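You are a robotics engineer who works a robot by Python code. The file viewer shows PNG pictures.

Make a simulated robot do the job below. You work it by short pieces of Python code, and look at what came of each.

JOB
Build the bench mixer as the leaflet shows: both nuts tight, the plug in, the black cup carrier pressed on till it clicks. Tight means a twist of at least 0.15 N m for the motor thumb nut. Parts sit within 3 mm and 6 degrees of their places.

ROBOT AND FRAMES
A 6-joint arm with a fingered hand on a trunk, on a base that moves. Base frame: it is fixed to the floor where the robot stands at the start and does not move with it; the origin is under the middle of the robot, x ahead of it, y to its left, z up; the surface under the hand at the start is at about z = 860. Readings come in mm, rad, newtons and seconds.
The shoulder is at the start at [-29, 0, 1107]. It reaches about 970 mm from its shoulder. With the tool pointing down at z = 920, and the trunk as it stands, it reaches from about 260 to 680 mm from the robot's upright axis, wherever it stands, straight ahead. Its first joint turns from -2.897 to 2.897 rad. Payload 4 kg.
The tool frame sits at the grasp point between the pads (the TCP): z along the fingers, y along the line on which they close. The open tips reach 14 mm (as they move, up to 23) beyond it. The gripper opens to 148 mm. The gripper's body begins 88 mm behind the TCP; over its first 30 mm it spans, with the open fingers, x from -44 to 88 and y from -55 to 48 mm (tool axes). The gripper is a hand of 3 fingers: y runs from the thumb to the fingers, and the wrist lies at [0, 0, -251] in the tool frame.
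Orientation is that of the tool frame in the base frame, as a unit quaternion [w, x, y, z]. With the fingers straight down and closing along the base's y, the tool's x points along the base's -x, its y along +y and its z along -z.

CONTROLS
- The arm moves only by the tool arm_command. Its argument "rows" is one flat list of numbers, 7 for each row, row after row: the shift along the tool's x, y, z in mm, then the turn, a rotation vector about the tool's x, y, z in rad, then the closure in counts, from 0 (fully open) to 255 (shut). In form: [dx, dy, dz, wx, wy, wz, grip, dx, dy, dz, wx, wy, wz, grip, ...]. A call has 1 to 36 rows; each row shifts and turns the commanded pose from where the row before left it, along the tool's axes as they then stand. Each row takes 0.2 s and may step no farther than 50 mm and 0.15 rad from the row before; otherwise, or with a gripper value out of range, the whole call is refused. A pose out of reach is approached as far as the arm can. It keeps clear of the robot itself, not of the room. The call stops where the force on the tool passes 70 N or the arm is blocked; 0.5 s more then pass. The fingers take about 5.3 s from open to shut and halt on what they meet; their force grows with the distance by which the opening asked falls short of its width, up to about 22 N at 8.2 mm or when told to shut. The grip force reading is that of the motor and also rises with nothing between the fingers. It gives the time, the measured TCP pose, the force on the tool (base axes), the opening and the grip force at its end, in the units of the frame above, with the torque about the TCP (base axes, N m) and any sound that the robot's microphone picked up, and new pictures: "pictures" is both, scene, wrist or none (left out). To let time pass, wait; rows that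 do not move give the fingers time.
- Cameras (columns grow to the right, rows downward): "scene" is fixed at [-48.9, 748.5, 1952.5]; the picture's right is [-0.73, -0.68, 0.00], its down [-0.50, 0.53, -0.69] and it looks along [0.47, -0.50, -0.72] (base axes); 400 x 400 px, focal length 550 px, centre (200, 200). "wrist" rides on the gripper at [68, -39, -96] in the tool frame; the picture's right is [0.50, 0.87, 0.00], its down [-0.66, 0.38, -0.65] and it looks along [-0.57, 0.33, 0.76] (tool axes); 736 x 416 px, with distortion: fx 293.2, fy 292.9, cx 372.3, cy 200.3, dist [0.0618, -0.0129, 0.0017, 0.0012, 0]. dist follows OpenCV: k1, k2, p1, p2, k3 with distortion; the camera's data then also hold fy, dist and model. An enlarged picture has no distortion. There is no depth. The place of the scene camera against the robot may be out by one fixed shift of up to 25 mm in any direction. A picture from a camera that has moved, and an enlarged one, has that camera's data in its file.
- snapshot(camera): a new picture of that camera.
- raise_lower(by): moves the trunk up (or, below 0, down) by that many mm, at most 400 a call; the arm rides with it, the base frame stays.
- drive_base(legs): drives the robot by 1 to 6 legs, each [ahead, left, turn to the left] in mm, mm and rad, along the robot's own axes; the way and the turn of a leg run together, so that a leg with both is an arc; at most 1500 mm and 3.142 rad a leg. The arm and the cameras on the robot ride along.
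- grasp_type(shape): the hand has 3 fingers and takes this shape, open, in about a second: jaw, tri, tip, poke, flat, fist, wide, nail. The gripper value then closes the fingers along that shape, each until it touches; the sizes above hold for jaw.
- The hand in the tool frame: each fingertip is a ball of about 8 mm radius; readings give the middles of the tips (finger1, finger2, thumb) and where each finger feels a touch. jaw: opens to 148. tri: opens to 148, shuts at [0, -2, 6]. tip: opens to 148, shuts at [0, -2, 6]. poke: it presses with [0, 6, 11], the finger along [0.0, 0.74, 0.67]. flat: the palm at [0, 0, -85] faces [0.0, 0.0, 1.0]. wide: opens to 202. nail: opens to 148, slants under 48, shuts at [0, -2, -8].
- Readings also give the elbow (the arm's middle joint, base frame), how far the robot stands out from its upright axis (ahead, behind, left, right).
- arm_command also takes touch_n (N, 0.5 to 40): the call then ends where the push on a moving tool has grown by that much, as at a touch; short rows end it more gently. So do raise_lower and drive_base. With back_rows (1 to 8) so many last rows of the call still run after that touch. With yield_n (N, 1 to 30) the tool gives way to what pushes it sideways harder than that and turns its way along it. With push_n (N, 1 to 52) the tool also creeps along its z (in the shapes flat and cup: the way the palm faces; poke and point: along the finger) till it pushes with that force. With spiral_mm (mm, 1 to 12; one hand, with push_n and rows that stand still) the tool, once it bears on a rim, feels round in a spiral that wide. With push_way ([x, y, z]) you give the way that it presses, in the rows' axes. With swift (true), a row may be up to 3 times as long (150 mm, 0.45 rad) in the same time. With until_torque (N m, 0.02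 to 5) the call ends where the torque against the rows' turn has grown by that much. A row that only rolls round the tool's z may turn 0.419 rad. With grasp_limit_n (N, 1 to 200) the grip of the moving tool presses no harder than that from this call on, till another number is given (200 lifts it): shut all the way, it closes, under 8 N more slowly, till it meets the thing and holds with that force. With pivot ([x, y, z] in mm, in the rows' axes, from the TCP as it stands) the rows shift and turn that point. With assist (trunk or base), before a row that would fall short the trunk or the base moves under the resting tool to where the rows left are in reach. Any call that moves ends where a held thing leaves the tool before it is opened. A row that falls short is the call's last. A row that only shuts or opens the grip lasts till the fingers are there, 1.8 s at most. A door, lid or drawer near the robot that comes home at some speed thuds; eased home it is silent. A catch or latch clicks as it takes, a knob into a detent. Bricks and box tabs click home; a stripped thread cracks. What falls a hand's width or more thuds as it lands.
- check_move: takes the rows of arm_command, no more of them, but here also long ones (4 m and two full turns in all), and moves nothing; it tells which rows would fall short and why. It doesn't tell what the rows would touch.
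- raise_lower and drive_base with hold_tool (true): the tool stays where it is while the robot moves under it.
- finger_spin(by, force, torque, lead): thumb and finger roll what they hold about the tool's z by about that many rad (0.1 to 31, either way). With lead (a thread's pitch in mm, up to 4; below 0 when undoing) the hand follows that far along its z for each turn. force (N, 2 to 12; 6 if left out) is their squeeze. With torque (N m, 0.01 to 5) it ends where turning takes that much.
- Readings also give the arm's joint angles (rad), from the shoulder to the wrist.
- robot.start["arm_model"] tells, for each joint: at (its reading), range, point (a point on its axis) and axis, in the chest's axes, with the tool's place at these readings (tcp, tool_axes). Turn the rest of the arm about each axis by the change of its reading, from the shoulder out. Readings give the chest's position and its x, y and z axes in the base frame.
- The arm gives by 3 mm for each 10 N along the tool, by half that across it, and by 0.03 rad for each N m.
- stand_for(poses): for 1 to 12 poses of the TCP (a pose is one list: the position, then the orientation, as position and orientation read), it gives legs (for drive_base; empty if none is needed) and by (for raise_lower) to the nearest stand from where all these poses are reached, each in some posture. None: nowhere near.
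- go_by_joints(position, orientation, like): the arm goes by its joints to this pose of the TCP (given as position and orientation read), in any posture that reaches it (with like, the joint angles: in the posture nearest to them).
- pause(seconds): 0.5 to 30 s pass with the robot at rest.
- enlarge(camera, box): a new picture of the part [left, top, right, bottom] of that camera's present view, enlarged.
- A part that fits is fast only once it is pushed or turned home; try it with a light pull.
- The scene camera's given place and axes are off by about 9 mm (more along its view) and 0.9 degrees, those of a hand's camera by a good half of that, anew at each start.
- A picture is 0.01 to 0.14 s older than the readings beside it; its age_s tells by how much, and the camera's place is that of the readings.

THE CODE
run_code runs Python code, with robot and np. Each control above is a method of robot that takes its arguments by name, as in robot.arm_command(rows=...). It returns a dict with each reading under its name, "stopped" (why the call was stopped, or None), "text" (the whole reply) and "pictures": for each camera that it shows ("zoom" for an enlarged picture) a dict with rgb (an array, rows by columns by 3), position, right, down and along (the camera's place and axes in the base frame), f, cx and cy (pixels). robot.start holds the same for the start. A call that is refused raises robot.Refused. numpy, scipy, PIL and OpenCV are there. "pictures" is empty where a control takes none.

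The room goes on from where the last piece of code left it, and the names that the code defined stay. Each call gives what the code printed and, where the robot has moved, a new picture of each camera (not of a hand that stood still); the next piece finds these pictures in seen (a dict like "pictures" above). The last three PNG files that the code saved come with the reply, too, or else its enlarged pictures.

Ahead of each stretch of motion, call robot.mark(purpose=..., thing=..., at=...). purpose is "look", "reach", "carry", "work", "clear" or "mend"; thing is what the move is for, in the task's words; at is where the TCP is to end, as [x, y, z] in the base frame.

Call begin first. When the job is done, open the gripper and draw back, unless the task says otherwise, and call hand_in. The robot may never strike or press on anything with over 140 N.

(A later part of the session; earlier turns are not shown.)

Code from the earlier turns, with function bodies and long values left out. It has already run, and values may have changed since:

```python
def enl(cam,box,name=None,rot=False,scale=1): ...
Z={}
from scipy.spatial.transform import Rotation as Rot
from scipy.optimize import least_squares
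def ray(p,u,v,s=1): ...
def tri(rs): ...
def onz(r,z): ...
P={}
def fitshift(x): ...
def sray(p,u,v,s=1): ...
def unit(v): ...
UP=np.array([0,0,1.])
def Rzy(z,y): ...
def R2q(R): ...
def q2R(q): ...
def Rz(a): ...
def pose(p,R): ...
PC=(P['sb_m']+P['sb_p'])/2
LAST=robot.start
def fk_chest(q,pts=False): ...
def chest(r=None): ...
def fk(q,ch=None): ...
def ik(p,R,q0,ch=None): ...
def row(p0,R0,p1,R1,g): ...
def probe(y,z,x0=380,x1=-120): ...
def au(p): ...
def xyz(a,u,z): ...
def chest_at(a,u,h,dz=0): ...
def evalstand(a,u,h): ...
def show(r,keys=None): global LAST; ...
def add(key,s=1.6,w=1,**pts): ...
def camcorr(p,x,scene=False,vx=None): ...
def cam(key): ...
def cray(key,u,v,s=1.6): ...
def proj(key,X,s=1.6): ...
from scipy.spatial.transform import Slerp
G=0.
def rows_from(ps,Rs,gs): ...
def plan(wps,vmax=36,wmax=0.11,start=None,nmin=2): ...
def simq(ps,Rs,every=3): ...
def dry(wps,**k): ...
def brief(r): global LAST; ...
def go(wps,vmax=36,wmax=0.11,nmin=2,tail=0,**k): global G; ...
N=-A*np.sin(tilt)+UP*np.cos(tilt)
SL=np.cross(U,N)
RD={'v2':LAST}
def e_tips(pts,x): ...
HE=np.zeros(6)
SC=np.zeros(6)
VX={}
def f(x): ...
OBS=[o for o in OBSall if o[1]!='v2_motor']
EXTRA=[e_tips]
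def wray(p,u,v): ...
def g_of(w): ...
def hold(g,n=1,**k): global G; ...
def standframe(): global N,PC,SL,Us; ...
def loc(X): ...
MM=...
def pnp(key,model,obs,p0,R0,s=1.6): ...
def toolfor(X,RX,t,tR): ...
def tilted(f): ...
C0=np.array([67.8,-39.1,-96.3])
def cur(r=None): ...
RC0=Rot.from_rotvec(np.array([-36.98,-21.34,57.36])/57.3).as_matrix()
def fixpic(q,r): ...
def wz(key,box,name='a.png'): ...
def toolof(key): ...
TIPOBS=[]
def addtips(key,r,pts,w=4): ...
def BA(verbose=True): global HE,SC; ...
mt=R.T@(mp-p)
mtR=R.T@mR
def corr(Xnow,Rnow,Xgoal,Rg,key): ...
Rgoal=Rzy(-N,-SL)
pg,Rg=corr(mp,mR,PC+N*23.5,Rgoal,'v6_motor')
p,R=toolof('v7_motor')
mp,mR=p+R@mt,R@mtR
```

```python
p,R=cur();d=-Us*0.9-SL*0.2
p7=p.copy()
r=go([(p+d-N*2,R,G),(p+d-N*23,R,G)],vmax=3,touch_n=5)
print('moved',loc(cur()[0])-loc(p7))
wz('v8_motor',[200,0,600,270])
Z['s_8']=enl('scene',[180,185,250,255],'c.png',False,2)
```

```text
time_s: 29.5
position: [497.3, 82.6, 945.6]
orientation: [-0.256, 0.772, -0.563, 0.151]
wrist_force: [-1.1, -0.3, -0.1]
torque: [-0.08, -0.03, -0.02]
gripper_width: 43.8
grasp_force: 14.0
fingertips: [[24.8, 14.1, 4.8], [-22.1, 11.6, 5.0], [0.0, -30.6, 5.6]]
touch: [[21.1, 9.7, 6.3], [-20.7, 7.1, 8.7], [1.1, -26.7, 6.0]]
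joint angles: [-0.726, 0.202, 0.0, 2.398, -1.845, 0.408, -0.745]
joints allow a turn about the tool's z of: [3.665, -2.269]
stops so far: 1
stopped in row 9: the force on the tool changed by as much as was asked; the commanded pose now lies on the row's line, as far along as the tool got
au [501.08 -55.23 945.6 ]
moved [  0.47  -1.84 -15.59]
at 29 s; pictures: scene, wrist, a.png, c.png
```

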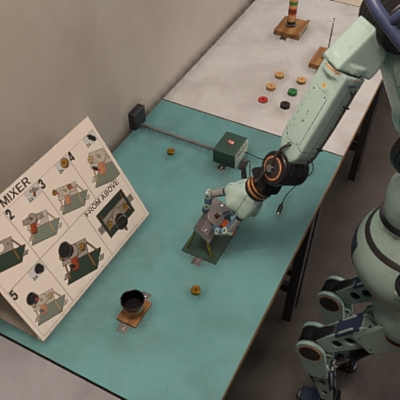

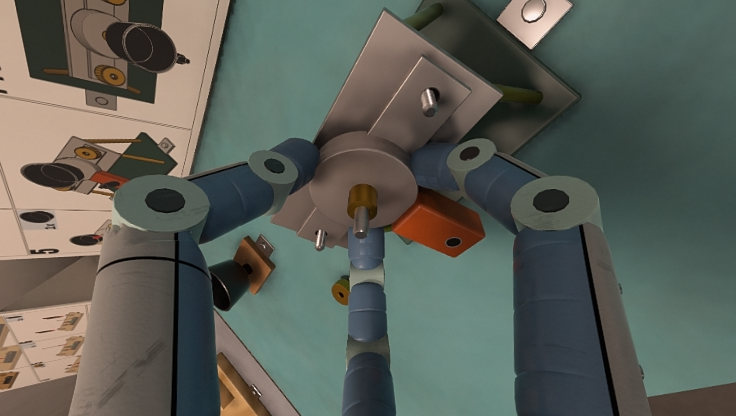

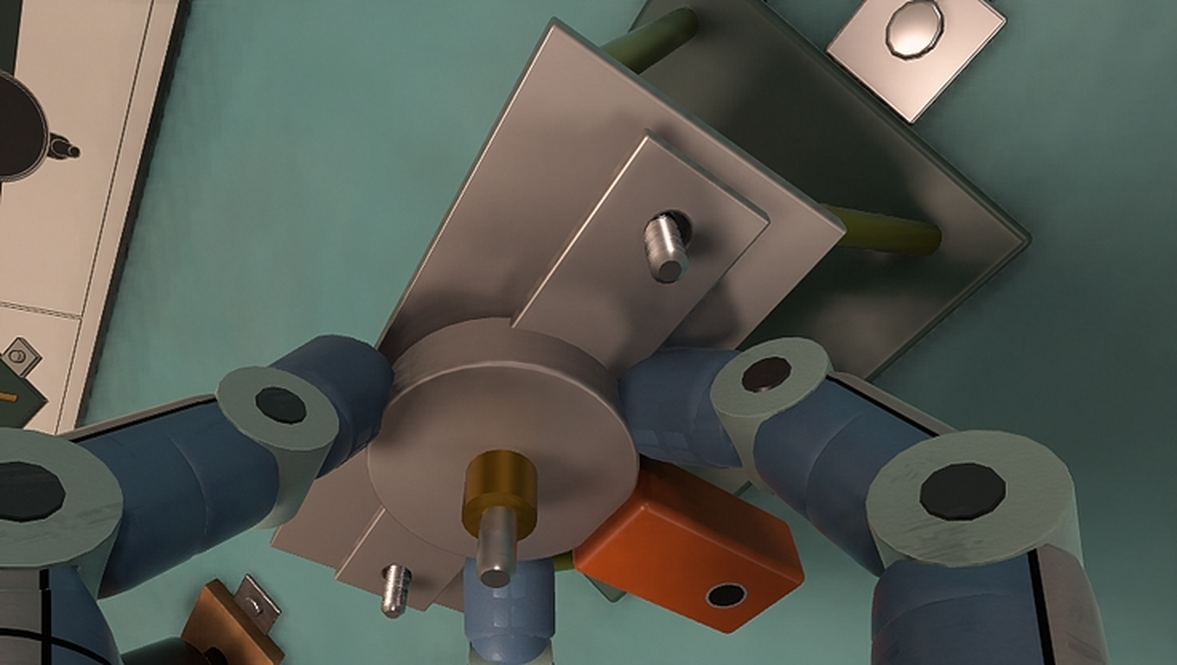

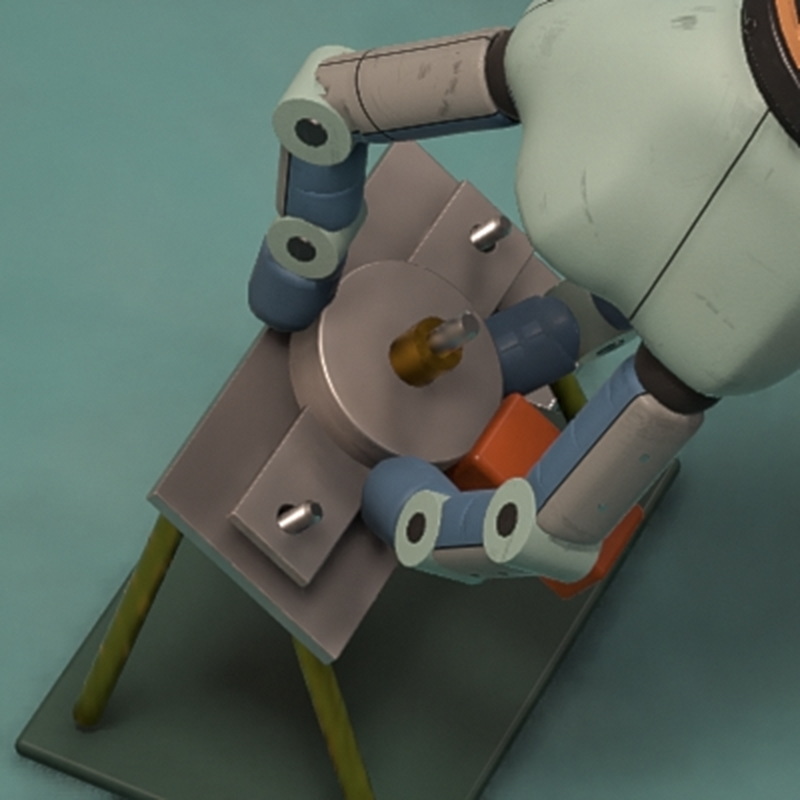

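```python
add('v8_motor',pl_hi_m=(553,22),pl_lo_m=(847,231),pl_hi_p=(271,545),tip_m=(669.5,271),tip_p=(393,612),screw_m=(913,30),tab3=(1005,20),cupscrew_m=(256,605),m8sh=(494.5,577.5))
add('s_8',s=2,m8sh=(468,322),tip_m=(504,227),tip_p=(315,511))
BA(['tip_m','tip_p']);standframe()
p,R=toolof('v8_motor')
mp,mR=pnp('v8_motor',MM,dict(hp=(668,233.5),shaft=(494.5,577.5),sock=(726.5,594.5),e1=(335,578),e2=(424,611),e4=(770,220),e3=(647,135)),p+R[:,2]*11,R)
print([loc(mp+mR@np.array(MM[k])) for k in ('hp','hm','shaft','sock')],loc(P['m8sh']))
```

```text
tip_m [512.69  41.31 945.15] au [504.71 -99.15 945.15] sd [0.4  0.54 0.96]
tip_p [489.03 127.84 945.34] au [505.38  -9.44 945.34] sd [0.48 0.68 0.95]
cost 32.7 HE [ 0.44 -3.86  1.16] [0.37 0.35 0.38] sd [0.36 0.43 0.84] [0.09 0.07 0.13]
{'v1': [-0.18, 0.11, 0.02, 0.03, 0.02, -0.0], 'v2': [-0.33, 0.14, -0.28, 0.03, 0.01, -0.02], 'v3': [0.33, 0.21, 0.02, 0.01, -0.01, 0.01], 'v6': [0.22, -0.25, 0.04, -0.06, 0.0, 0.01], 'v7': [0.2, -0.16, 0.17, 0.02, -0.01, -0.01], 'v8': [-0.15, -0.19, 0.03, 0.03, -0.0, 0.01], 'w': [-0.46, 0.81, 0.1, -0.02, -0.0, 0.03]}
PC [510.12  86.96 932.49] head 15.269280396316516 tilt 35.67914314973147 [array([ -0.37, -44.71,  15.85]), array([-0.29, 45.  , 16.02])]
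res [-0.2  0.1  0.5 -0.5  0.2  0.1 -0.4  0.5  0.1 -0.5  0.7  1.3 -0.8 -0.9]
[array([ -0.34, -45.98,   7.55]), array([ 0.69, 44.02,  7.06]), array([ 0.36, -0.82, 37.7 ]), array([-48.74,  -0.34,  21.19])] [ 0.54 -0.94 37.93]
at 29 s; pictures: none, as the robot has not moved
```

```python
pg,Rg=corr(mp,mR,PC+N*6.8-SL*.3+Us*.1,Rzy(-N,-SL),'v8_motor')
p8=cur()[0]
r=go([(pg,Rg,G),(pg-N*7,Rg,G)],vmax=2,touch_n=7)
print('moved',loc(cur()[0])-loc(p8))
wz('v9_motor',[200,0,600,270])
Z['s_9']=enl('scene',[180,185,250,255],'c.png',False,2)
```

```text
time_s: 30.9
position: [496.5, 83.8, 943.2]
orientation: [-0.255, 0.774, -0.558, 0.155]
wrist_force: [-2.9, -1.0, 2.0]
torque: [-0.11, 0.01, -0.07]
gripper_width: 44.2
grasp_force: 13.7
fingertips: [[22.2, 13.2, 3.5], [-22.1, 11.6, 5.0], [-0.1, -32.0, 6.0]]
touch: [[21.2, 8.8, 6.9], [-20.2, 6.9, 9.1], [1.9, -26.8, 6.5]]
joint angles: [-0.731, 0.209, 0.0, 2.396, -1.843, 0.417, -0.754]
joints allow a turn about the tool's z of: [3.665, -2.269]
stops so far: 1
stopped in row 5: the force on the tool changed by as much as was asked; the commanded pose now lies on the row's line, as far along as the tool got
au [500.63 -53.86 943.2 ]
moved [-1.32  0.9  -1.33]
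at 31 s; pictures: scene, wrist, a.png, c.png
```

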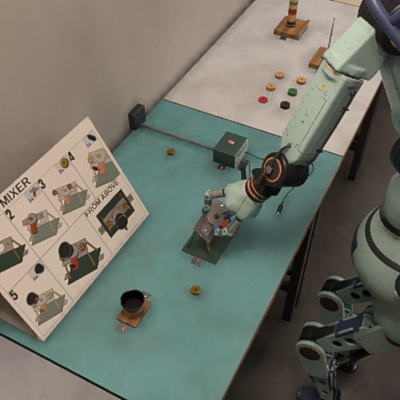

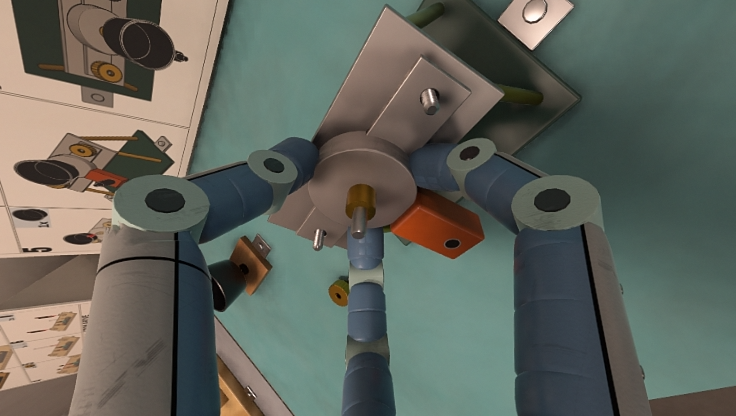

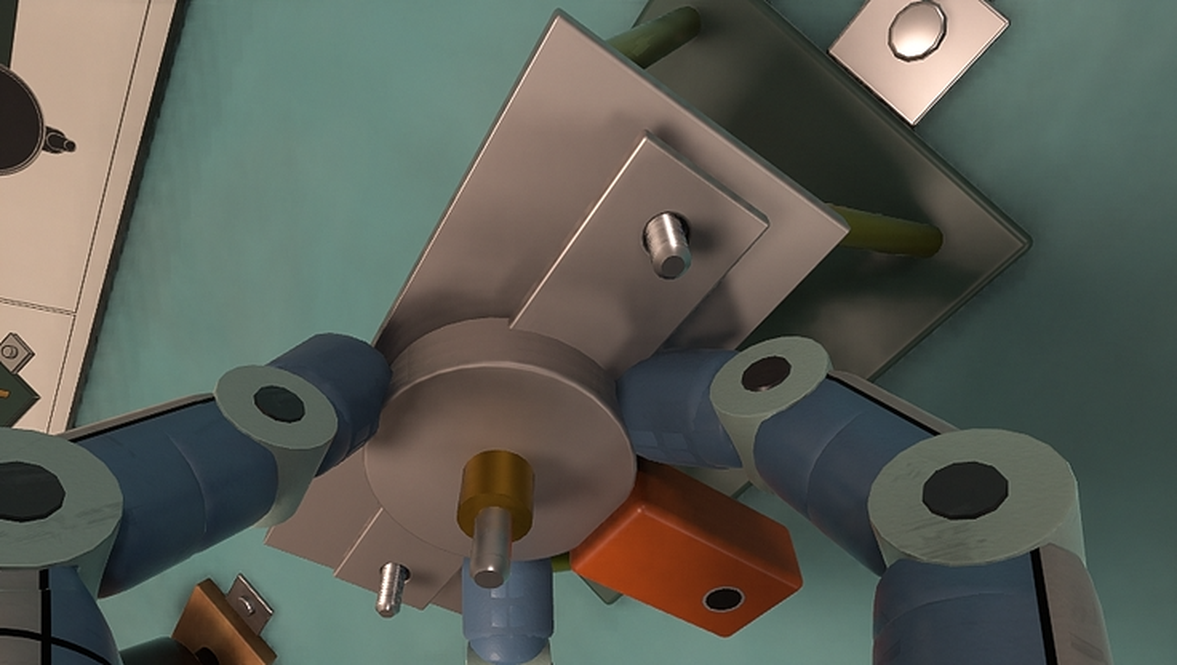

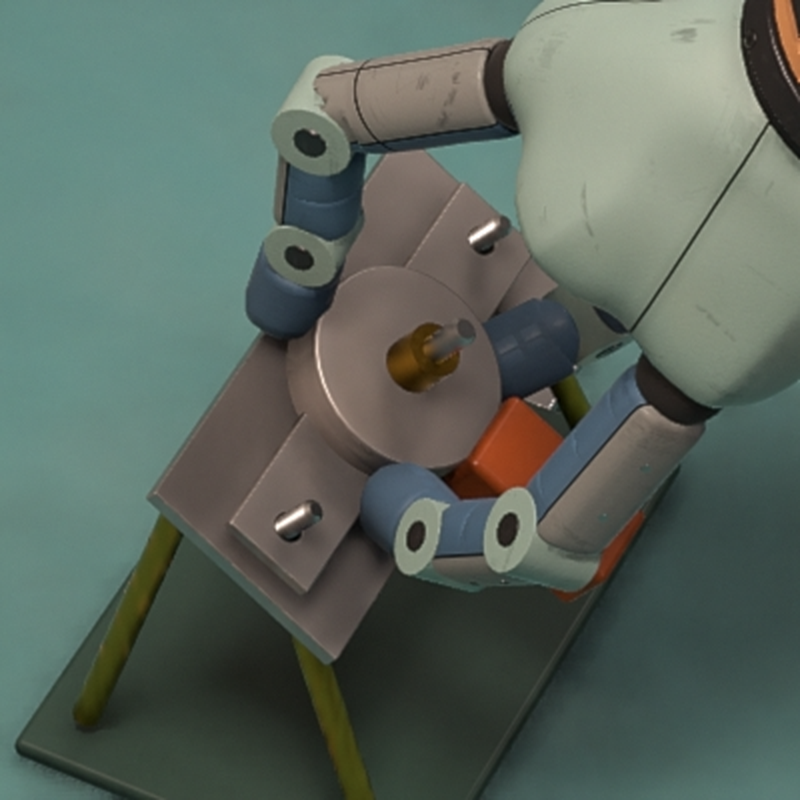

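```python
wz('v9_a',[370,45,510,135])
wz('v9_b',[265,190,385,265],'b.png')
Z['s_9b']=enl('scene',[188,195,238,245],'c.png',False,2.5)
add('v9_motor',pl_hi_m=(558,14),pl_lo_m=(850,231),pl_hi_p=(264,542),tip_m=(672.5,266.5),tip_p=(387,611),screw_m=(916,32),tab3=(1009,22),cupscrew_m=(247,605),m9sh=(488,578.5))
add('s_9',s=2,m9sh=(465,329))
BA(['tip_m']);standframe()
p,R=toolof('v9_motor')
mp,mR=pnp('v9_motor',MM,dict(hp=(666.5,236),shaft=(488,578.5),sock=(724,598.5),e1=(333,575),e2=(421,609),e4=(769,224),e3=(646,135)),p+R[:,2]*11,R)
print([loc(mp+mR@np.array(MM[k])) for k in ('hp','hm','shaft','sock')],loc(P['m9sh']))
print([loc(p+R@np.array(t)) for t in LAST['fingertips']])
```

```text
tip_m [512.74  41.35 944.98] au [504.77 -99.12 944.98] sd [0.37 0.52 0.94]
cost 34.6 HE [ 0.47 -3.85  1.13] [0.37 0.35 0.37] sd [0.35 0.43 0.83] [0.09 0.07 0.12]
{'v1': [-0.18, 0.11, -0.0, 0.03, 0.02, -0.01], 'v2': [-0.31, 0.14, -0.3, 0.03, 0.0, -0.02], 'v3': [0.34, 0.21, 0.02, 0.01, -0.01, 0.01], 'v6': [0.24, -0.17, -0.08, -0.07, 0.0, -0.0], 'v7': [0.22, -0.1, 0.13, 0.01, -0.01, -0.02], 'v8': [-0.1, -0.12, -0.12, 0.02, -0.0, -0.01], 'v9': [-0.11, -0.23, 0.37, 0.03, -0.0, 0.04], 'w': [-0.51, 0.82, 0.08, -0.02, -0.0, 0.02]}
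PC [510.18  87.04 932.29] head 15.219670070175075 tilt 35.641331031000924 [array([ -0.34, -44.75,  15.86]), array([-0.29, 45.02, 15.95])]
res [-0.1 -0.4  0.3 -0.5 -0.5  0.1 -0.6  0.5  0.6 -0.2  1.4  0.4 -1.1  0.3]
[array([ -0.32, -45.11,   7.71]), array([-0.23, 44.87,  5.74]), array([ 0.18,  0.55, 37.12]), array([-49.06,   0.24,  21.05])] [ 0.23  0.5  37.27]
[array([-16.95, -21.67,  13.  ]), array([-16.69,  22.64,  14.95]), array([27.51,  2.15, 11.44])]
at 31 s; pictures: a.png, b.png, c.png
```

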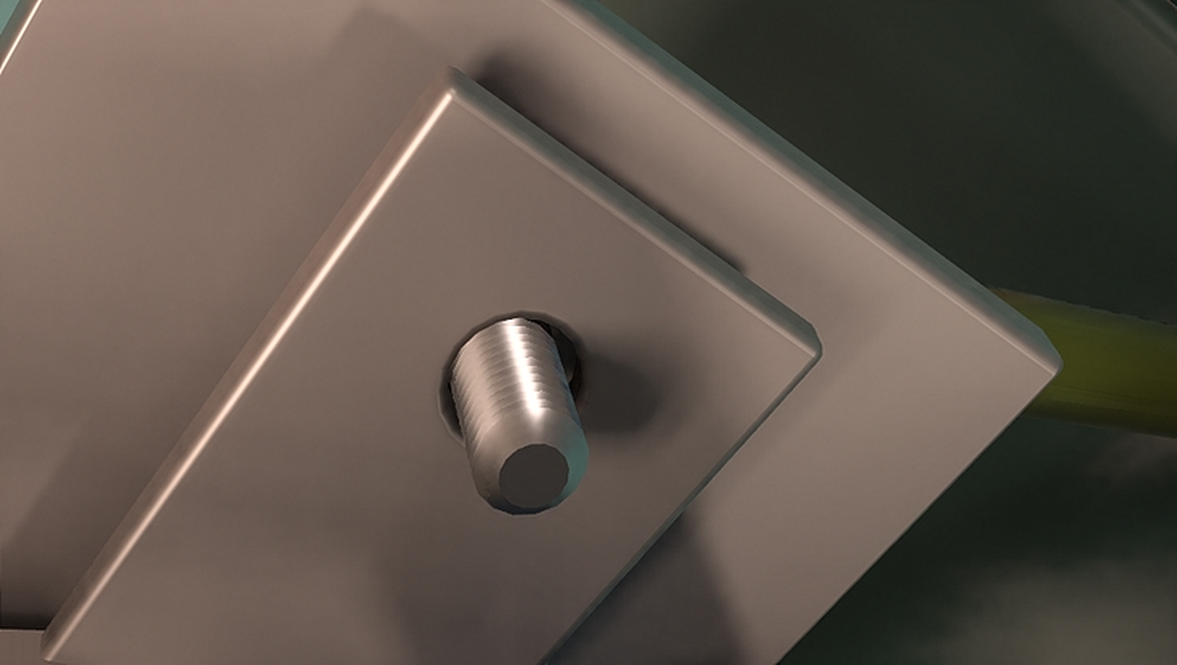

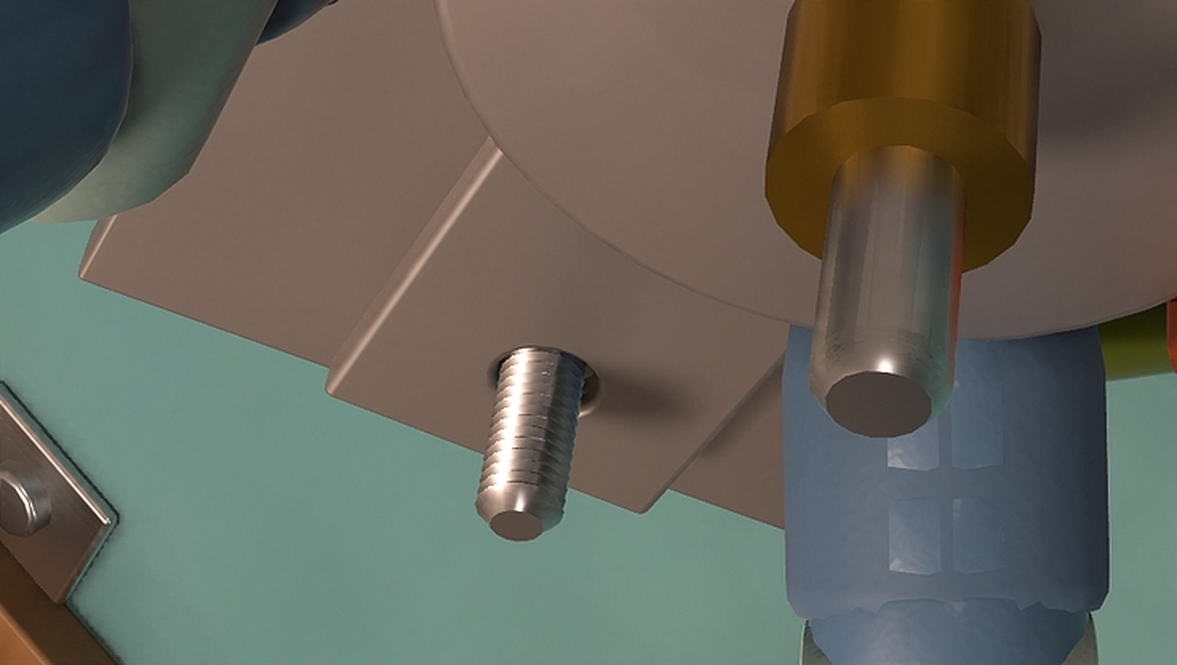

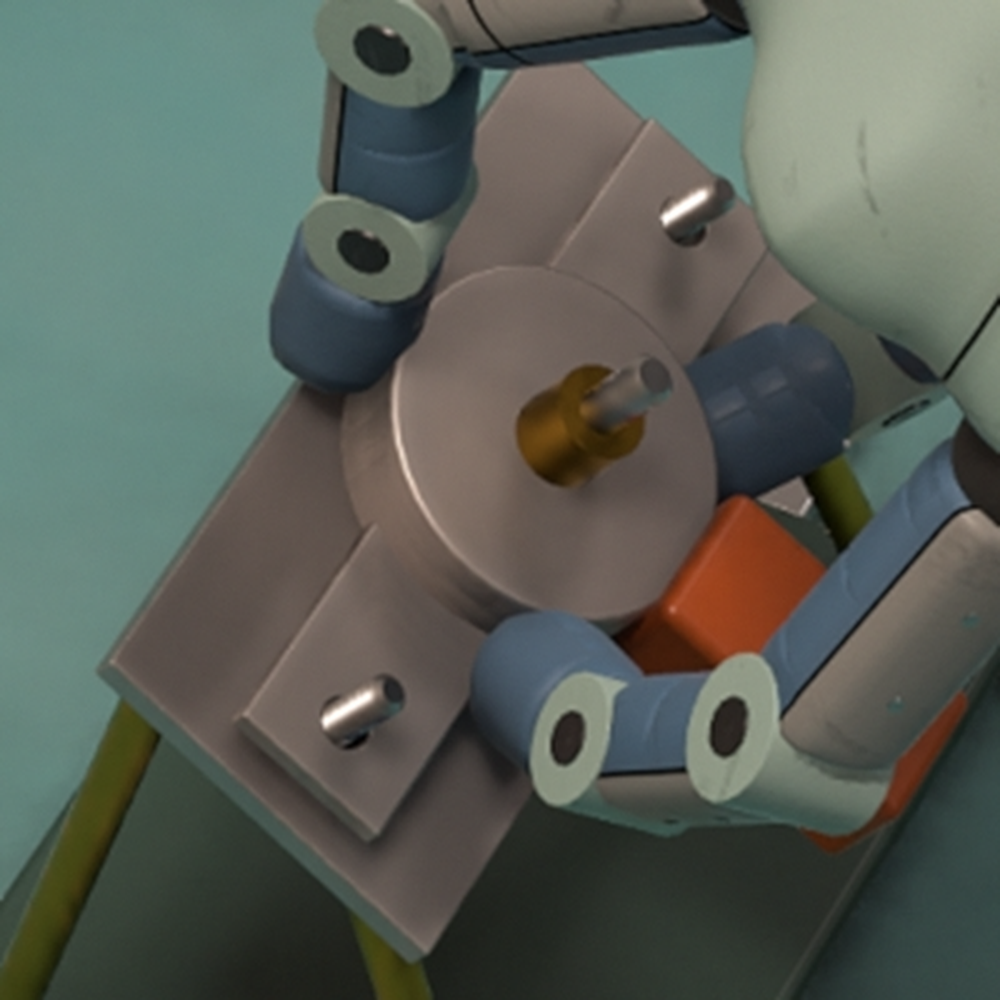

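```python
robot.mark(purpose='work',thing='motor',at=[float(x) for x in cur()[0]-N*4])
p9,R=cur();d=R.T@(SL*0.5)
r=brief(robot.arm_command(rows=[float(d[0]),float(d[1]),0,0,0,0,G]+[0,0,0,0,0,0,G]*5,push_n=12))
print('moved',loc(cur()[0])-loc(p9))
wz('v10_motor',[200,0,600,270])
Z['s_10']=enl('scene',[188,195,238,245],'c.png',False,2.5)
```

```text
time_s: 32.8
position: [497.2, 83.5, 942.9]
orientation: [-0.257, 0.775, -0.557, 0.155]
wrist_force: [-5.0, -4.0, 10.1]
mean force: [-3.99, -2.78, 9.65]
torque: [-0.3, 0.02, -0.21]
gripper_width: 44.7
grasp_force: 13.9
fingertips: [[22.2, 13.2, 3.5], [-22.1, 10.4, 4.7], [-0.1, -32.0, 6.0]]
touch: [[21.9, 8.2, 8.0], [-19.8, 6.3, 8.7], [0.9, -26.9, 5.4]]
joint angles: [-0.733, 0.215, 0.0, 2.396, -1.861, 0.422, -0.738]
joints allow a turn about the tool's z of: [3.665, -2.269]
stops so far: 1
au [501.23 -54.34 942.9 ]
moved [ 0.08 -0.18 -0.33]
at 33 s; pictures: scene, wrist, a.png, c.png
```

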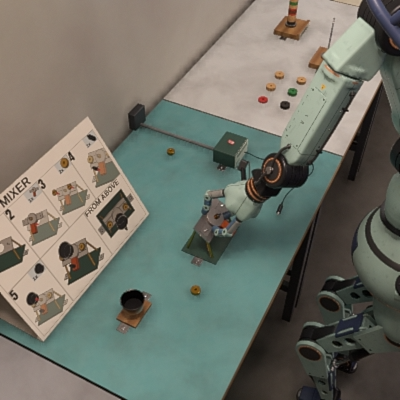

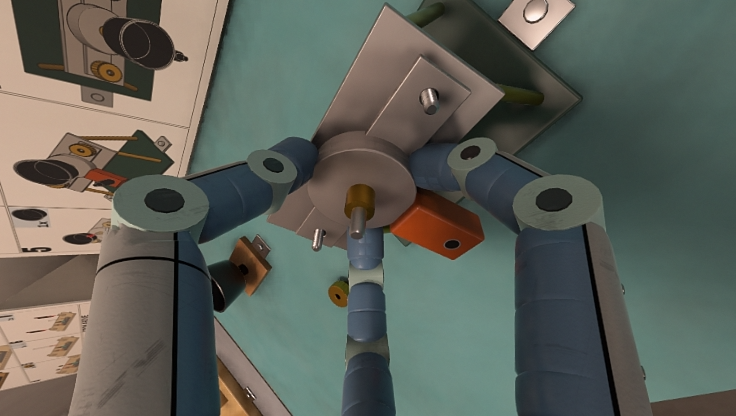

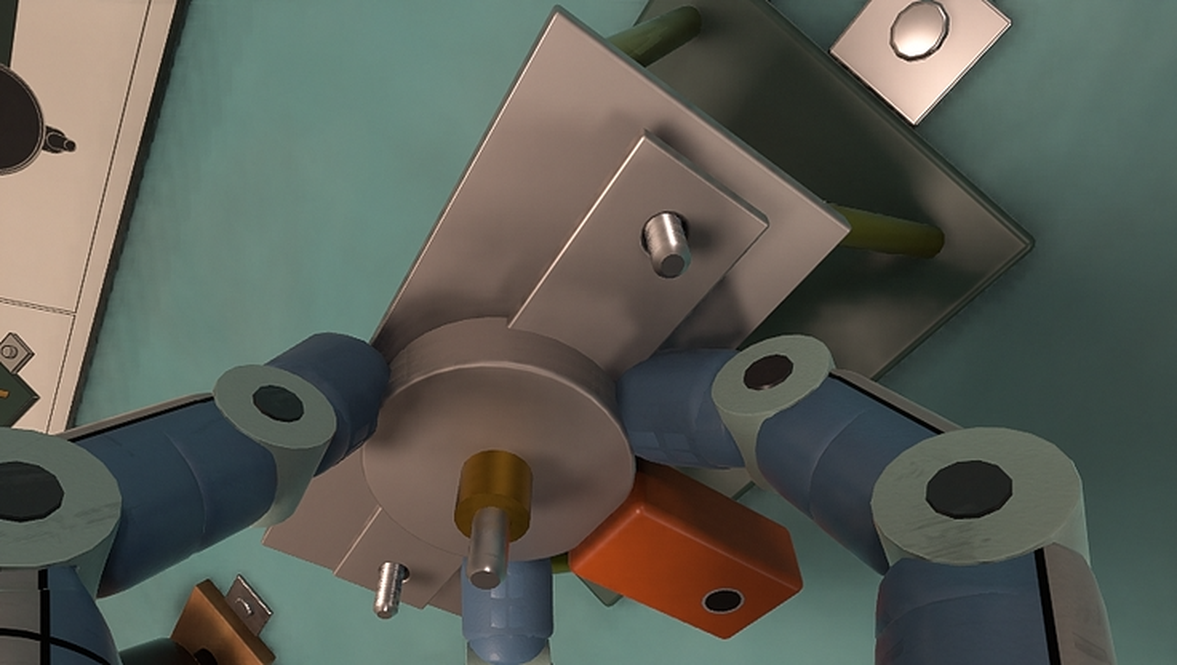

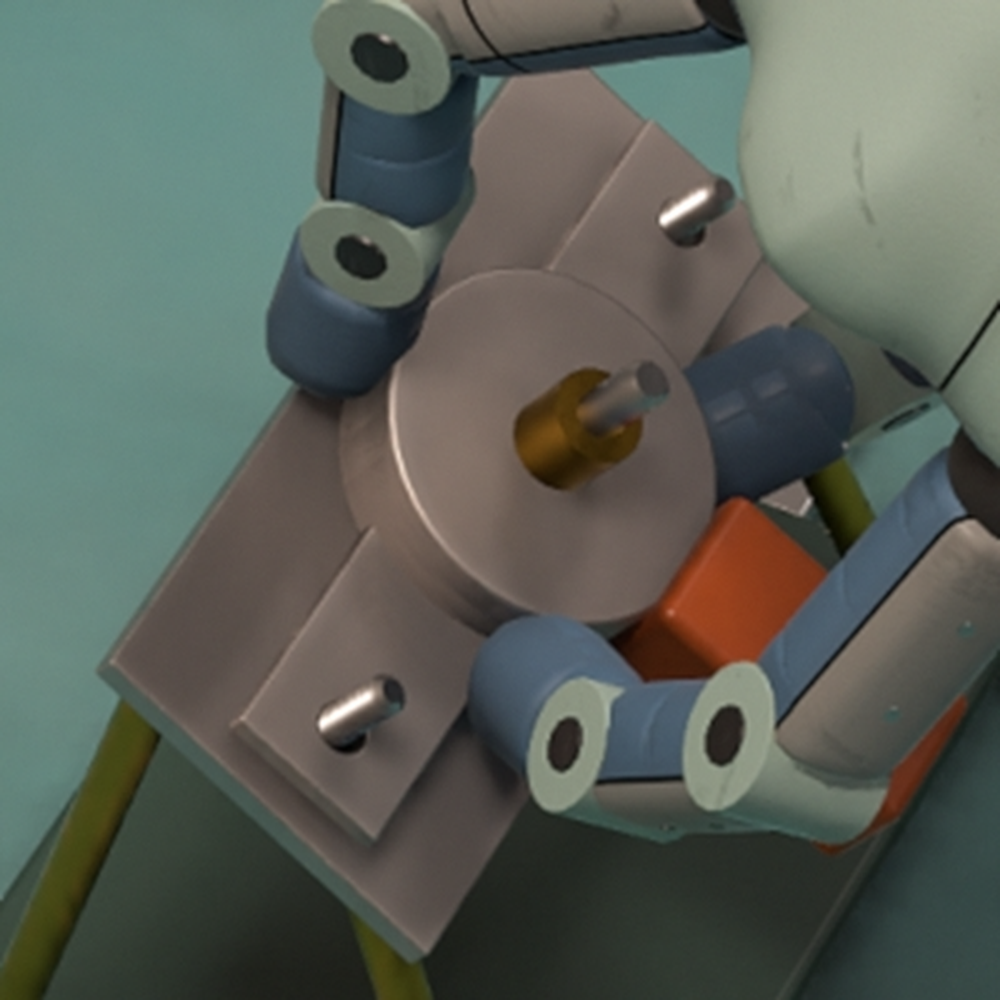

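```python
p10,R=cur()
r=brief(robot.arm_command(rows=[0,0,0,0,0,0,G]*4,push_n=12,spiral_mm=2))
print('moved',loc(cur()[0])-loc(p10))
wz('v11_motor',[200,0,600,270])
Z['s_11']=enl('scene',[188,195,238,245],'c.png',False,2.5)
```

```text
time_s: 49.5
position: [495.0, 83.1, 944.8]
orientation: [-0.275, 0.773, -0.555, 0.137]
wrist_force: [-4.9, -3.9, 9.0]
mean force: [-1.08, -0.79, 4.18]
torque: [-0.3, 0.02, -0.19]
gripper_width: 44.5
grasp_force: 14.3
fingertips: [[23.3, 12.5, 4.6], [-22.9, 11.1, 4.9], [-0.1, -32.0, 6.0]]
touch: [[21.5, 8.3, 8.2], [-20.0, 6.6, 9.4], [1.0, -26.9, 6.4]]
joint angles: [-0.705, 0.199, 0.0, 2.428, -2.044, 0.393, -0.572]
joints allow a turn about the tool's z of: [3.491, -2.443]
the tool went since the first touch: [-0.5, -0.7, 1.4]
stops so far: 1
au [499.   -54.13 944.8 ]
moved [-0.45 -0.59  2.02]
at 49 s; pictures: scene, wrist, a.png, c.png
```

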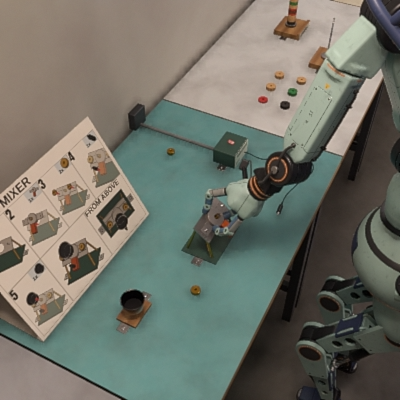

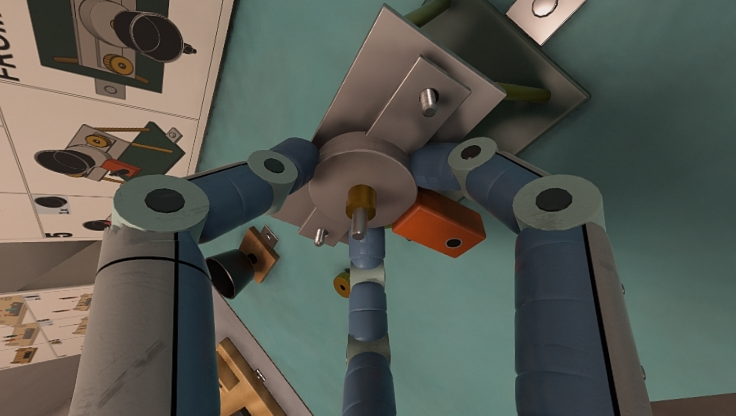

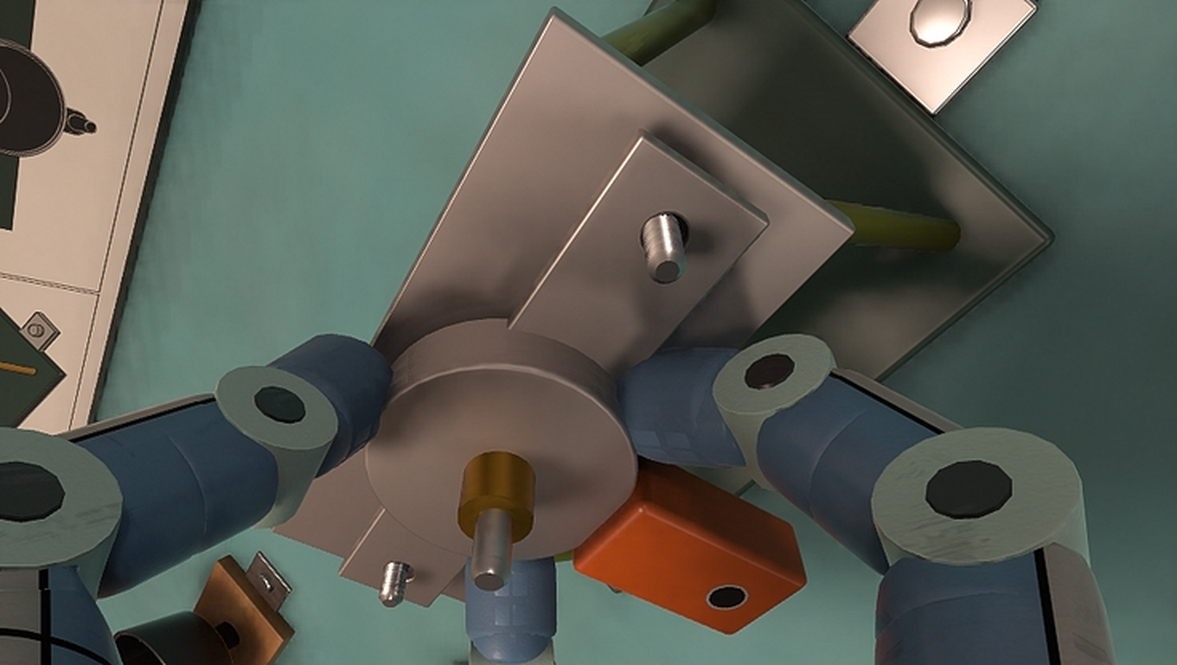

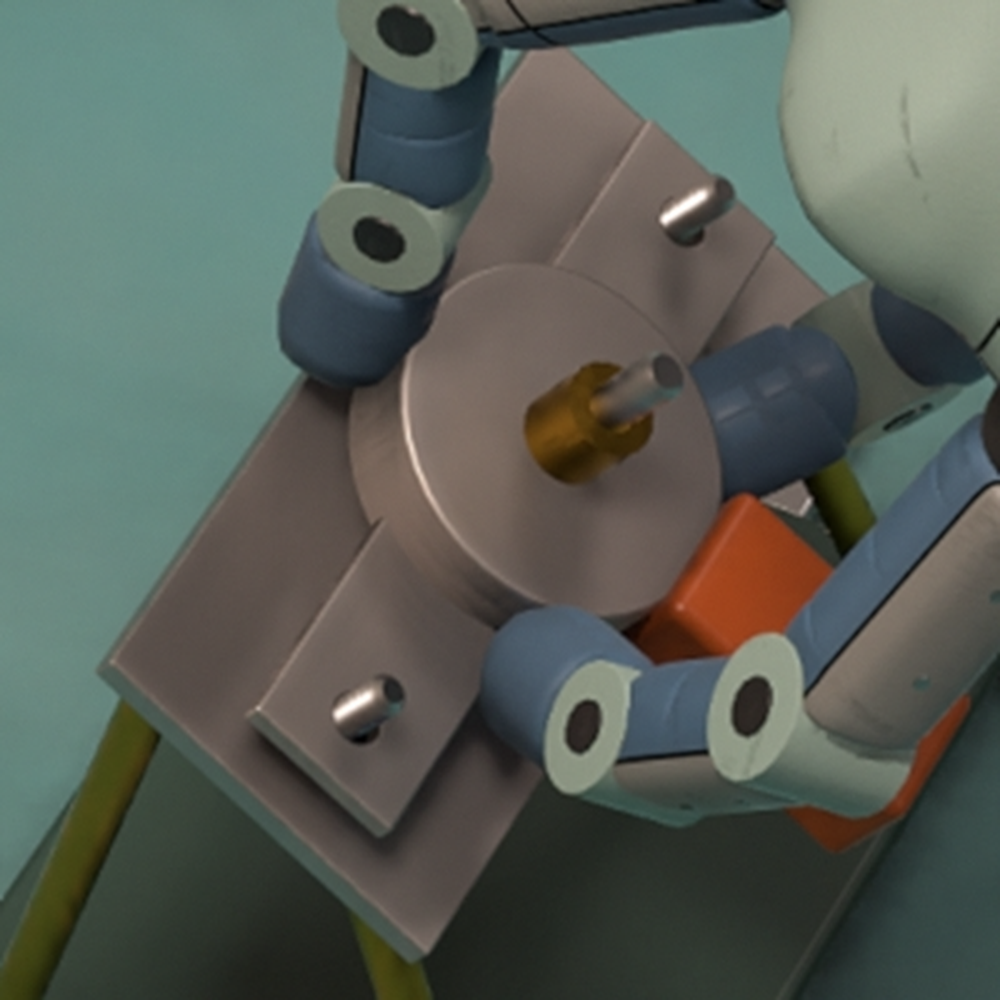

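```python
add('v10_motor',pl_hi_m=(556,10),pl_lo_m=(851,231),pl_hi_p=(261,542),tip_m=(671.5,265.5),tip_p=(385,612),screw_m=(918,31),tab3=(1011,22),cupscrew_m=(247,606))
add('v11_motor',pl_hi_m=(554,11),pl_lo_m=(855,232),pl_hi_p=(271,530),tip_m=(666,271),tip_p=(389.5,601),cupscrew_m=(265,583))
BA(['tip_m']);standframe()
for key,ob in (('v10_motor',dict(hp=(665,236),shaft=(485,579.5),sock=(723.5,600.5),e1=(333,575),e2=(421,609),e4=(769,224),e3=(644,135))),('v11_motor',dict(hp=(664,236),shaft=(488.5,581),sock=(727,597),e1=(338,574),e2=(428,607),e4=(769,223),e3=(642,135)))):
    p,R=toolof(key)
    mp,mR=pnp(key,MM,ob,p+R[:,2]*11,R)
    print([loc(mp+mR@np.array(MM[k])) for k in ('hp','hm','shaft','sock')],loc(mp+mR@[28,16,0]))
    rr=RD[key.split('_')[0]];B=np.array([SL,Us,N])
    print('tips',[loc(p+R@np.array(t)) for t in rr['fingertips']],'tcp',loc(p),'F',B@rr['wrist_force'],'T',B@rr['torque'])
wz('v11_a',[380,110,520,200])
```

```text
tip_m [512.77  41.33 945.03] au [504.79 -99.16 945.03] sd [0.35 0.5  0.92]
cost 38.0 HE [ 0.52 -3.81  1.19] [0.38 0.34 0.36] sd [0.35 0.42 0.82] [0.09 0.07 0.12]
{'v1': [-0.17, 0.13, 0.04, 0.03, 0.02, -0.01], 'v10': [-0.47, -0.06, -0.05, 0.02, 0.02, -0.02], 'v11': [0.34, 0.19, -0.21, -0.01, -0.03, -0.0], 'v2': [-0.32, 0.13, -0.29, 0.03, 0.01, -0.02], 'v3': [0.33, 0.21, 0.02, 0.01, -0.01, 0.01], 'v6': [0.28, -0.2, -0.05, -0.08, 0.01, 0.01], 'v7': [0.22, -0.1, 0.13, 0.01, -0.01, -0.02], 'v8': [-0.06, -0.17, -0.04, 0.02, 0.0, -0.0], 'v9': [-0.07, -0.27, 0.45, 0.03, -0.0, 0.04], 'w': [-0.46, 0.83, 0.14, -0.02, -0.0, 0.03]}
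PC [510.18  86.99 932.34] head 15.225073043460533 tilt 35.589782290672346 [array([ -0.33, -44.74,  15.84]), array([-0.29, 45.01, 15.94])]
res [ 0.2 -0.2  0.3 -0.5 -0.1  0.  -0.7  0.2  0.5 -0.1  0.9  0.6 -1.  -0.1]
[array([ -0.38, -44.94,   7.68]), array([-0.73, 45.03,  5.35]), array([-0.04,  0.83, 36.9 ]), array([-49.32,   0.22,  20.94])] [-16.44 -28.01   7.51]
tips [array([-17.39, -21.52,  12.39]), array([-16.03,  22.81,  14.68]), array([27.03,  2.4 , 11.06])] tcp [-4.85  0.76 17.47] F [ 1.1  -2.55 11.63] T [-0.35  0.1  -0.01]
res [ 0.6 -0.3  0.1 -0.5  0.3  0.1  0.1  0.4 -0.8 -0.4  0.8  0.1 -1.2  0.5]
[array([ -0.53, -45.15,   7.08]), array([-0.93, 44.84,  7.99]), array([-0.71, -0.46, 37.94]), array([-49.72,  -0.51,  21.17])] [-16.61 -28.22   7.26]
tips [array([-16.77, -22.59,  11.22]), array([-16.26,  23.29,  16.8 ]), array([27.26,  1.68, 12.6 ])] tcp [-4.68  0.18 18.69] F [ 0.56 -2.48 10.67] T [-0.34  0.1   0.01]
at 49 s; pictures: a.png
```

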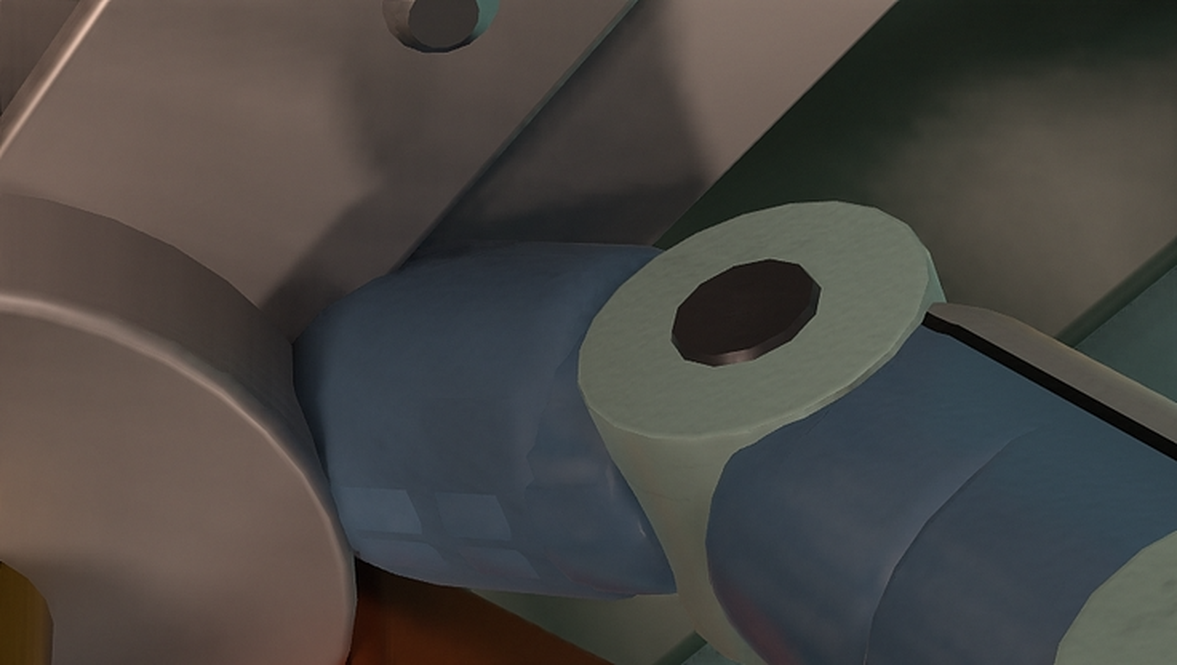

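```python
p,R=cur()
robot.mark(purpose='clear',thing='motor',at=[float(x) for x in p+N*20])
g1=g_of(58)
r=brief(robot.arm_command(rows=[0,0,-2,0,0,0,G, 0,0,-1.8,0,0,0,G, 0,0,0,0,0,0,g1, 0,0,-3,0,0,0,g1, 0,0,-7,0,0,0,g1, 0,0,-6,0,0,0,g1]));G=g1
wz('v12_motor',[200,0,600,270])
Z['s_12']=enl('scene',[188,195,238,245],'c.png',False,2.5)
```

```text
time_s: 51.7
position: [488.2, 78.9, 957.4]
orientation: [-0.279, 0.773, -0.554, 0.136]
wrist_force: [-0.3, 0.3, -0.3]
torque: [-0.01, -0.02, 0.0]
gripper_width: 62.7
grasp_force: 0.0
fingertips: [[33.9, 20.2, 6.4], [-33.3, 19.2, 6.4], [-0.2, -38.1, 5.4]]
joint angles: [-0.721, 0.143, 0.0, 2.454, -1.981, 0.386, -0.627]
joints allow a turn about the tool's z of: [3.665, -2.269]
stops so far: 1
au [491.32 -56.33 957.4 ]
at 52 s; pictures: scene, wrist, a.png, c.png
```

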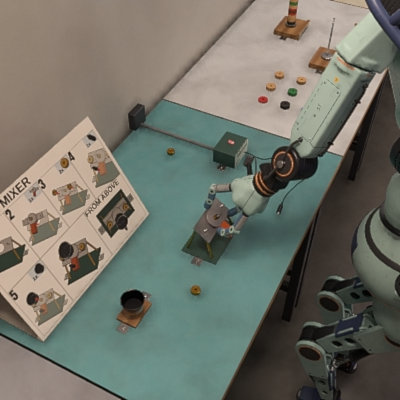

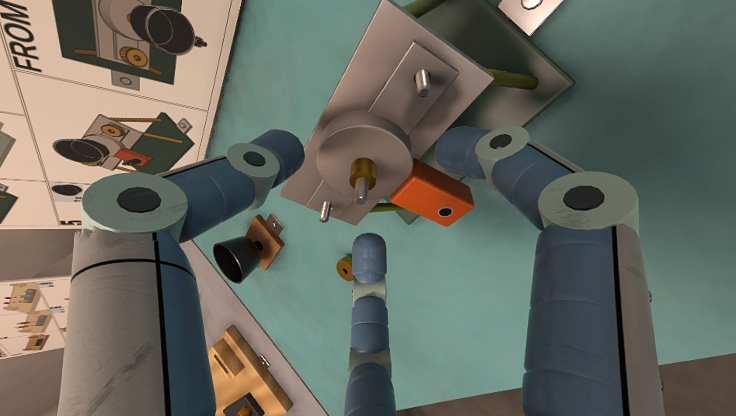

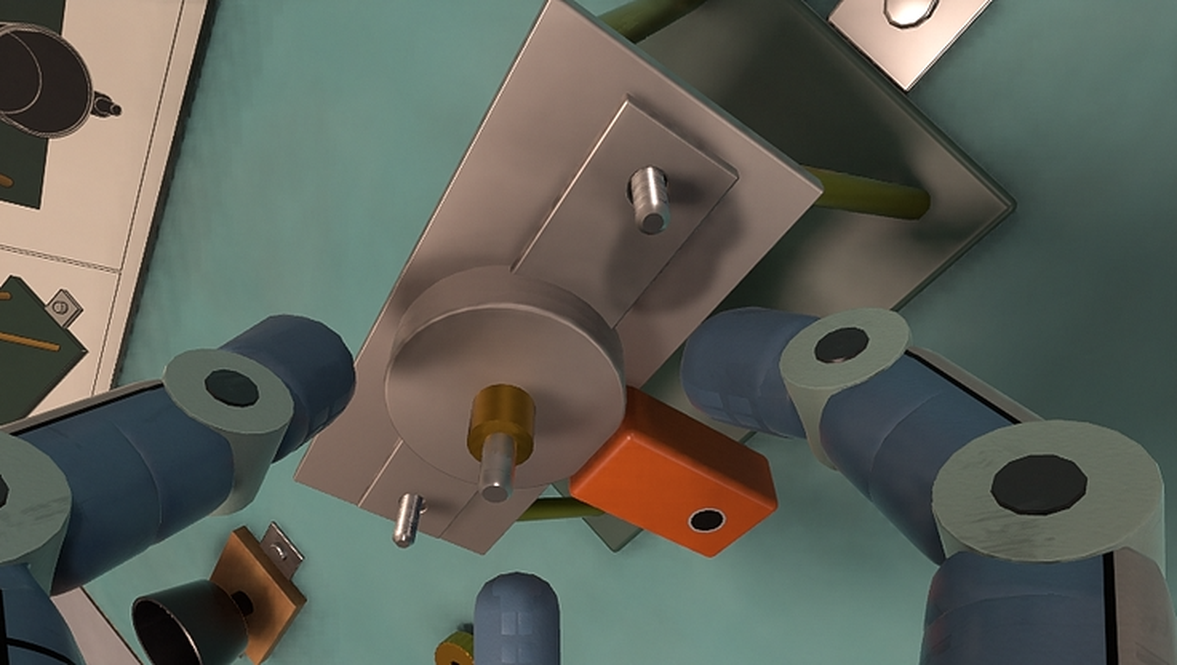

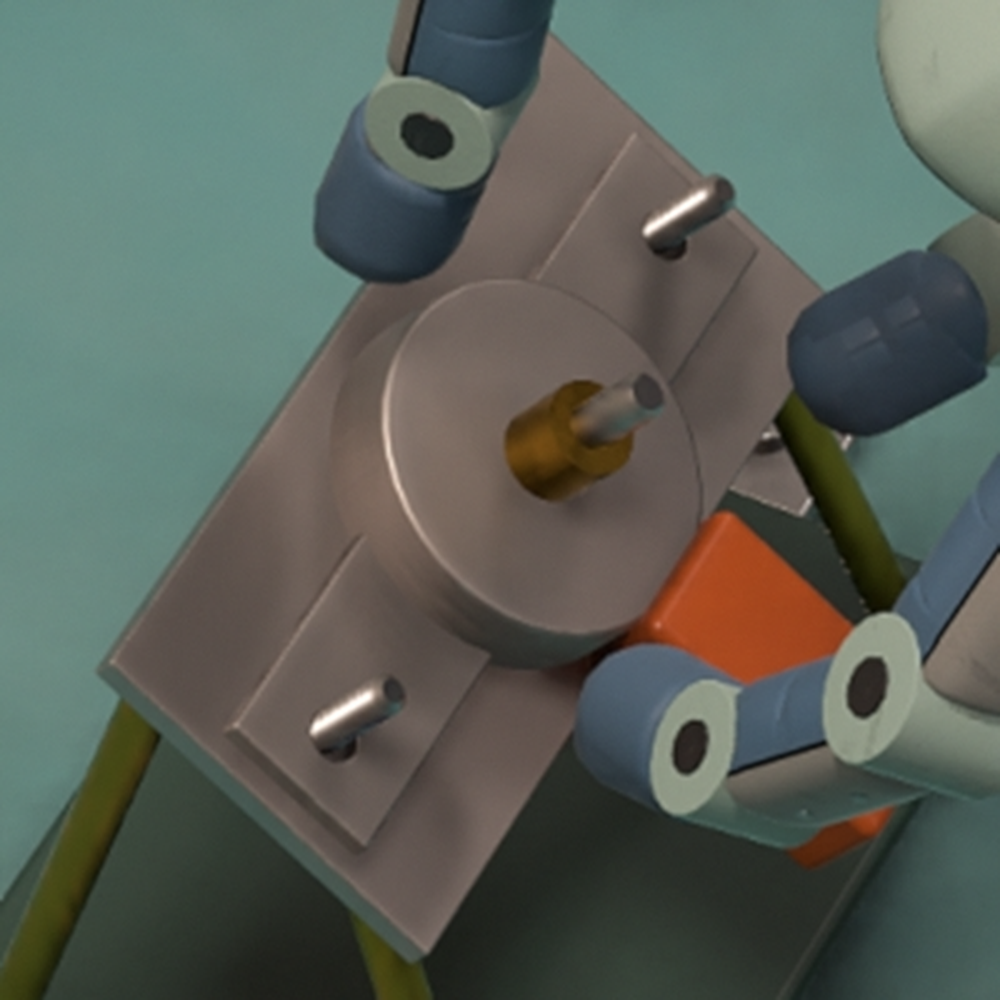

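```python
add('v12_motor',pl_lo_m=(823,187),pl_hi_p=(293,480),pl_lo_p=(484,556),tip_m=(652,222.5),tip_p=(402,543),cupscrew_m=(279,551),fsh=(495,494),fsock=(707,520.5))
add('s_12',s=2.5,fsh=(648,392))
BA(['fsh']) if 'fsock' in P or P.update(fsock=PC-SL*49+N*16.6) is None else 0
```

```text
fsh [489.73  81.98 959.64] au [493.62 -53.78 959.64] sd [0.41 0.63 0.91]
cost 41.7 HE [ 0.58 -3.8   1.22] [0.39 0.32 0.36] sd [0.34 0.42 0.81] [0.09 0.07 0.12]
{'v1': [-0.18, 0.14, 0.06, 0.03, 0.02, -0.01], 'v10': [-0.45, -0.07, -0.06, 0.02, 0.01, -0.02], 'v11': [0.36, 0.18, -0.23, -0.02, -0.03, 0.0], 'v12': [-0.15, 0.05, 0.17, 0.04, 0.02, -0.03], 'v2': [-0.31, 0.13, -0.29, 0.03, 0.0, -0.02], 'v3': [0.33, 0.21, 0.02, 0.01, -0.01, 0.01], 'v6': [0.32, -0.21, -0.12, -0.09, 0.01, 0.01], 'v7': [0.26, -0.13, 0.09, 0.01, -0.02, -0.01], 'v8': [-0.04, -0.18, -0.06, 0.01, -0.0, 0.0], 'v9': [-0.05, -0.28, 0.43, 0.02, -0.01, 0.04], 'w': [-0.48, 0.86, 0.14, -0.02, -0.0, 0.03]}
at 52 s; pictures: none, as the robot has not moved
```

```python
OBS=[o for o in OBS if o[0]!='fsock'];standframe()
def onplane(r,X,n): o,d=r;return o+d*((X-o)@n/(d@n))
print('shaft',loc(P['fsh']),'sock',loc(onplane(cray('v12_motor',707,520.5),PC+N*16.7,N)))
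def Rf2(z,d):  # finger2 (tool angle 150 deg) along d
    return Rzy(z,d)@Rz(-60)
Rn2=Rf2(-UP,Us);Rsp=Rf2(-N,Us)
p,R=cur();print(Rot.from_matrix(R.T@Rsp).as_rotvec()*57.3)
assert abs(loc(P['fsh'])[2]-33.4)<1
robot.mark(purpose='reach',thing='thumb nut',at=[float(x) for x in P['nut2']+UP*3])
Rmid=Slerp([0,1],Rot.from_matrix([R,Rn2]))(.35).as_matrix()
r=go([(p+N*25,R,g_of(70)),(xyz(470,-25,1000),Rmid,g_of(80))],vmax=20)
r=brief(robot.grasp_type(shape='tip'));G=0
```

```text
PC [510.14  86.95 932.32] head 15.274763009431275 tilt 35.54411636472979 [array([ -0.35, -44.71,  15.85]), array([-0.25, 45.01, 15.9 ])]
shaft [-1.21  0.58 34.44] sock [-49.68   0.52  16.7 ]
[ 2.12  7.54 30.95]
Traceback (most recent call last):
  File "code47", line 8, in <module>
    assert abs(loc(P['fsh'])[2]-33.4)<1
           ^^^^^^^^^^^^^^^^^^^^^^^^^^^^
AssertionError
at 52 s; pictures: none, as the robot has not moved
```

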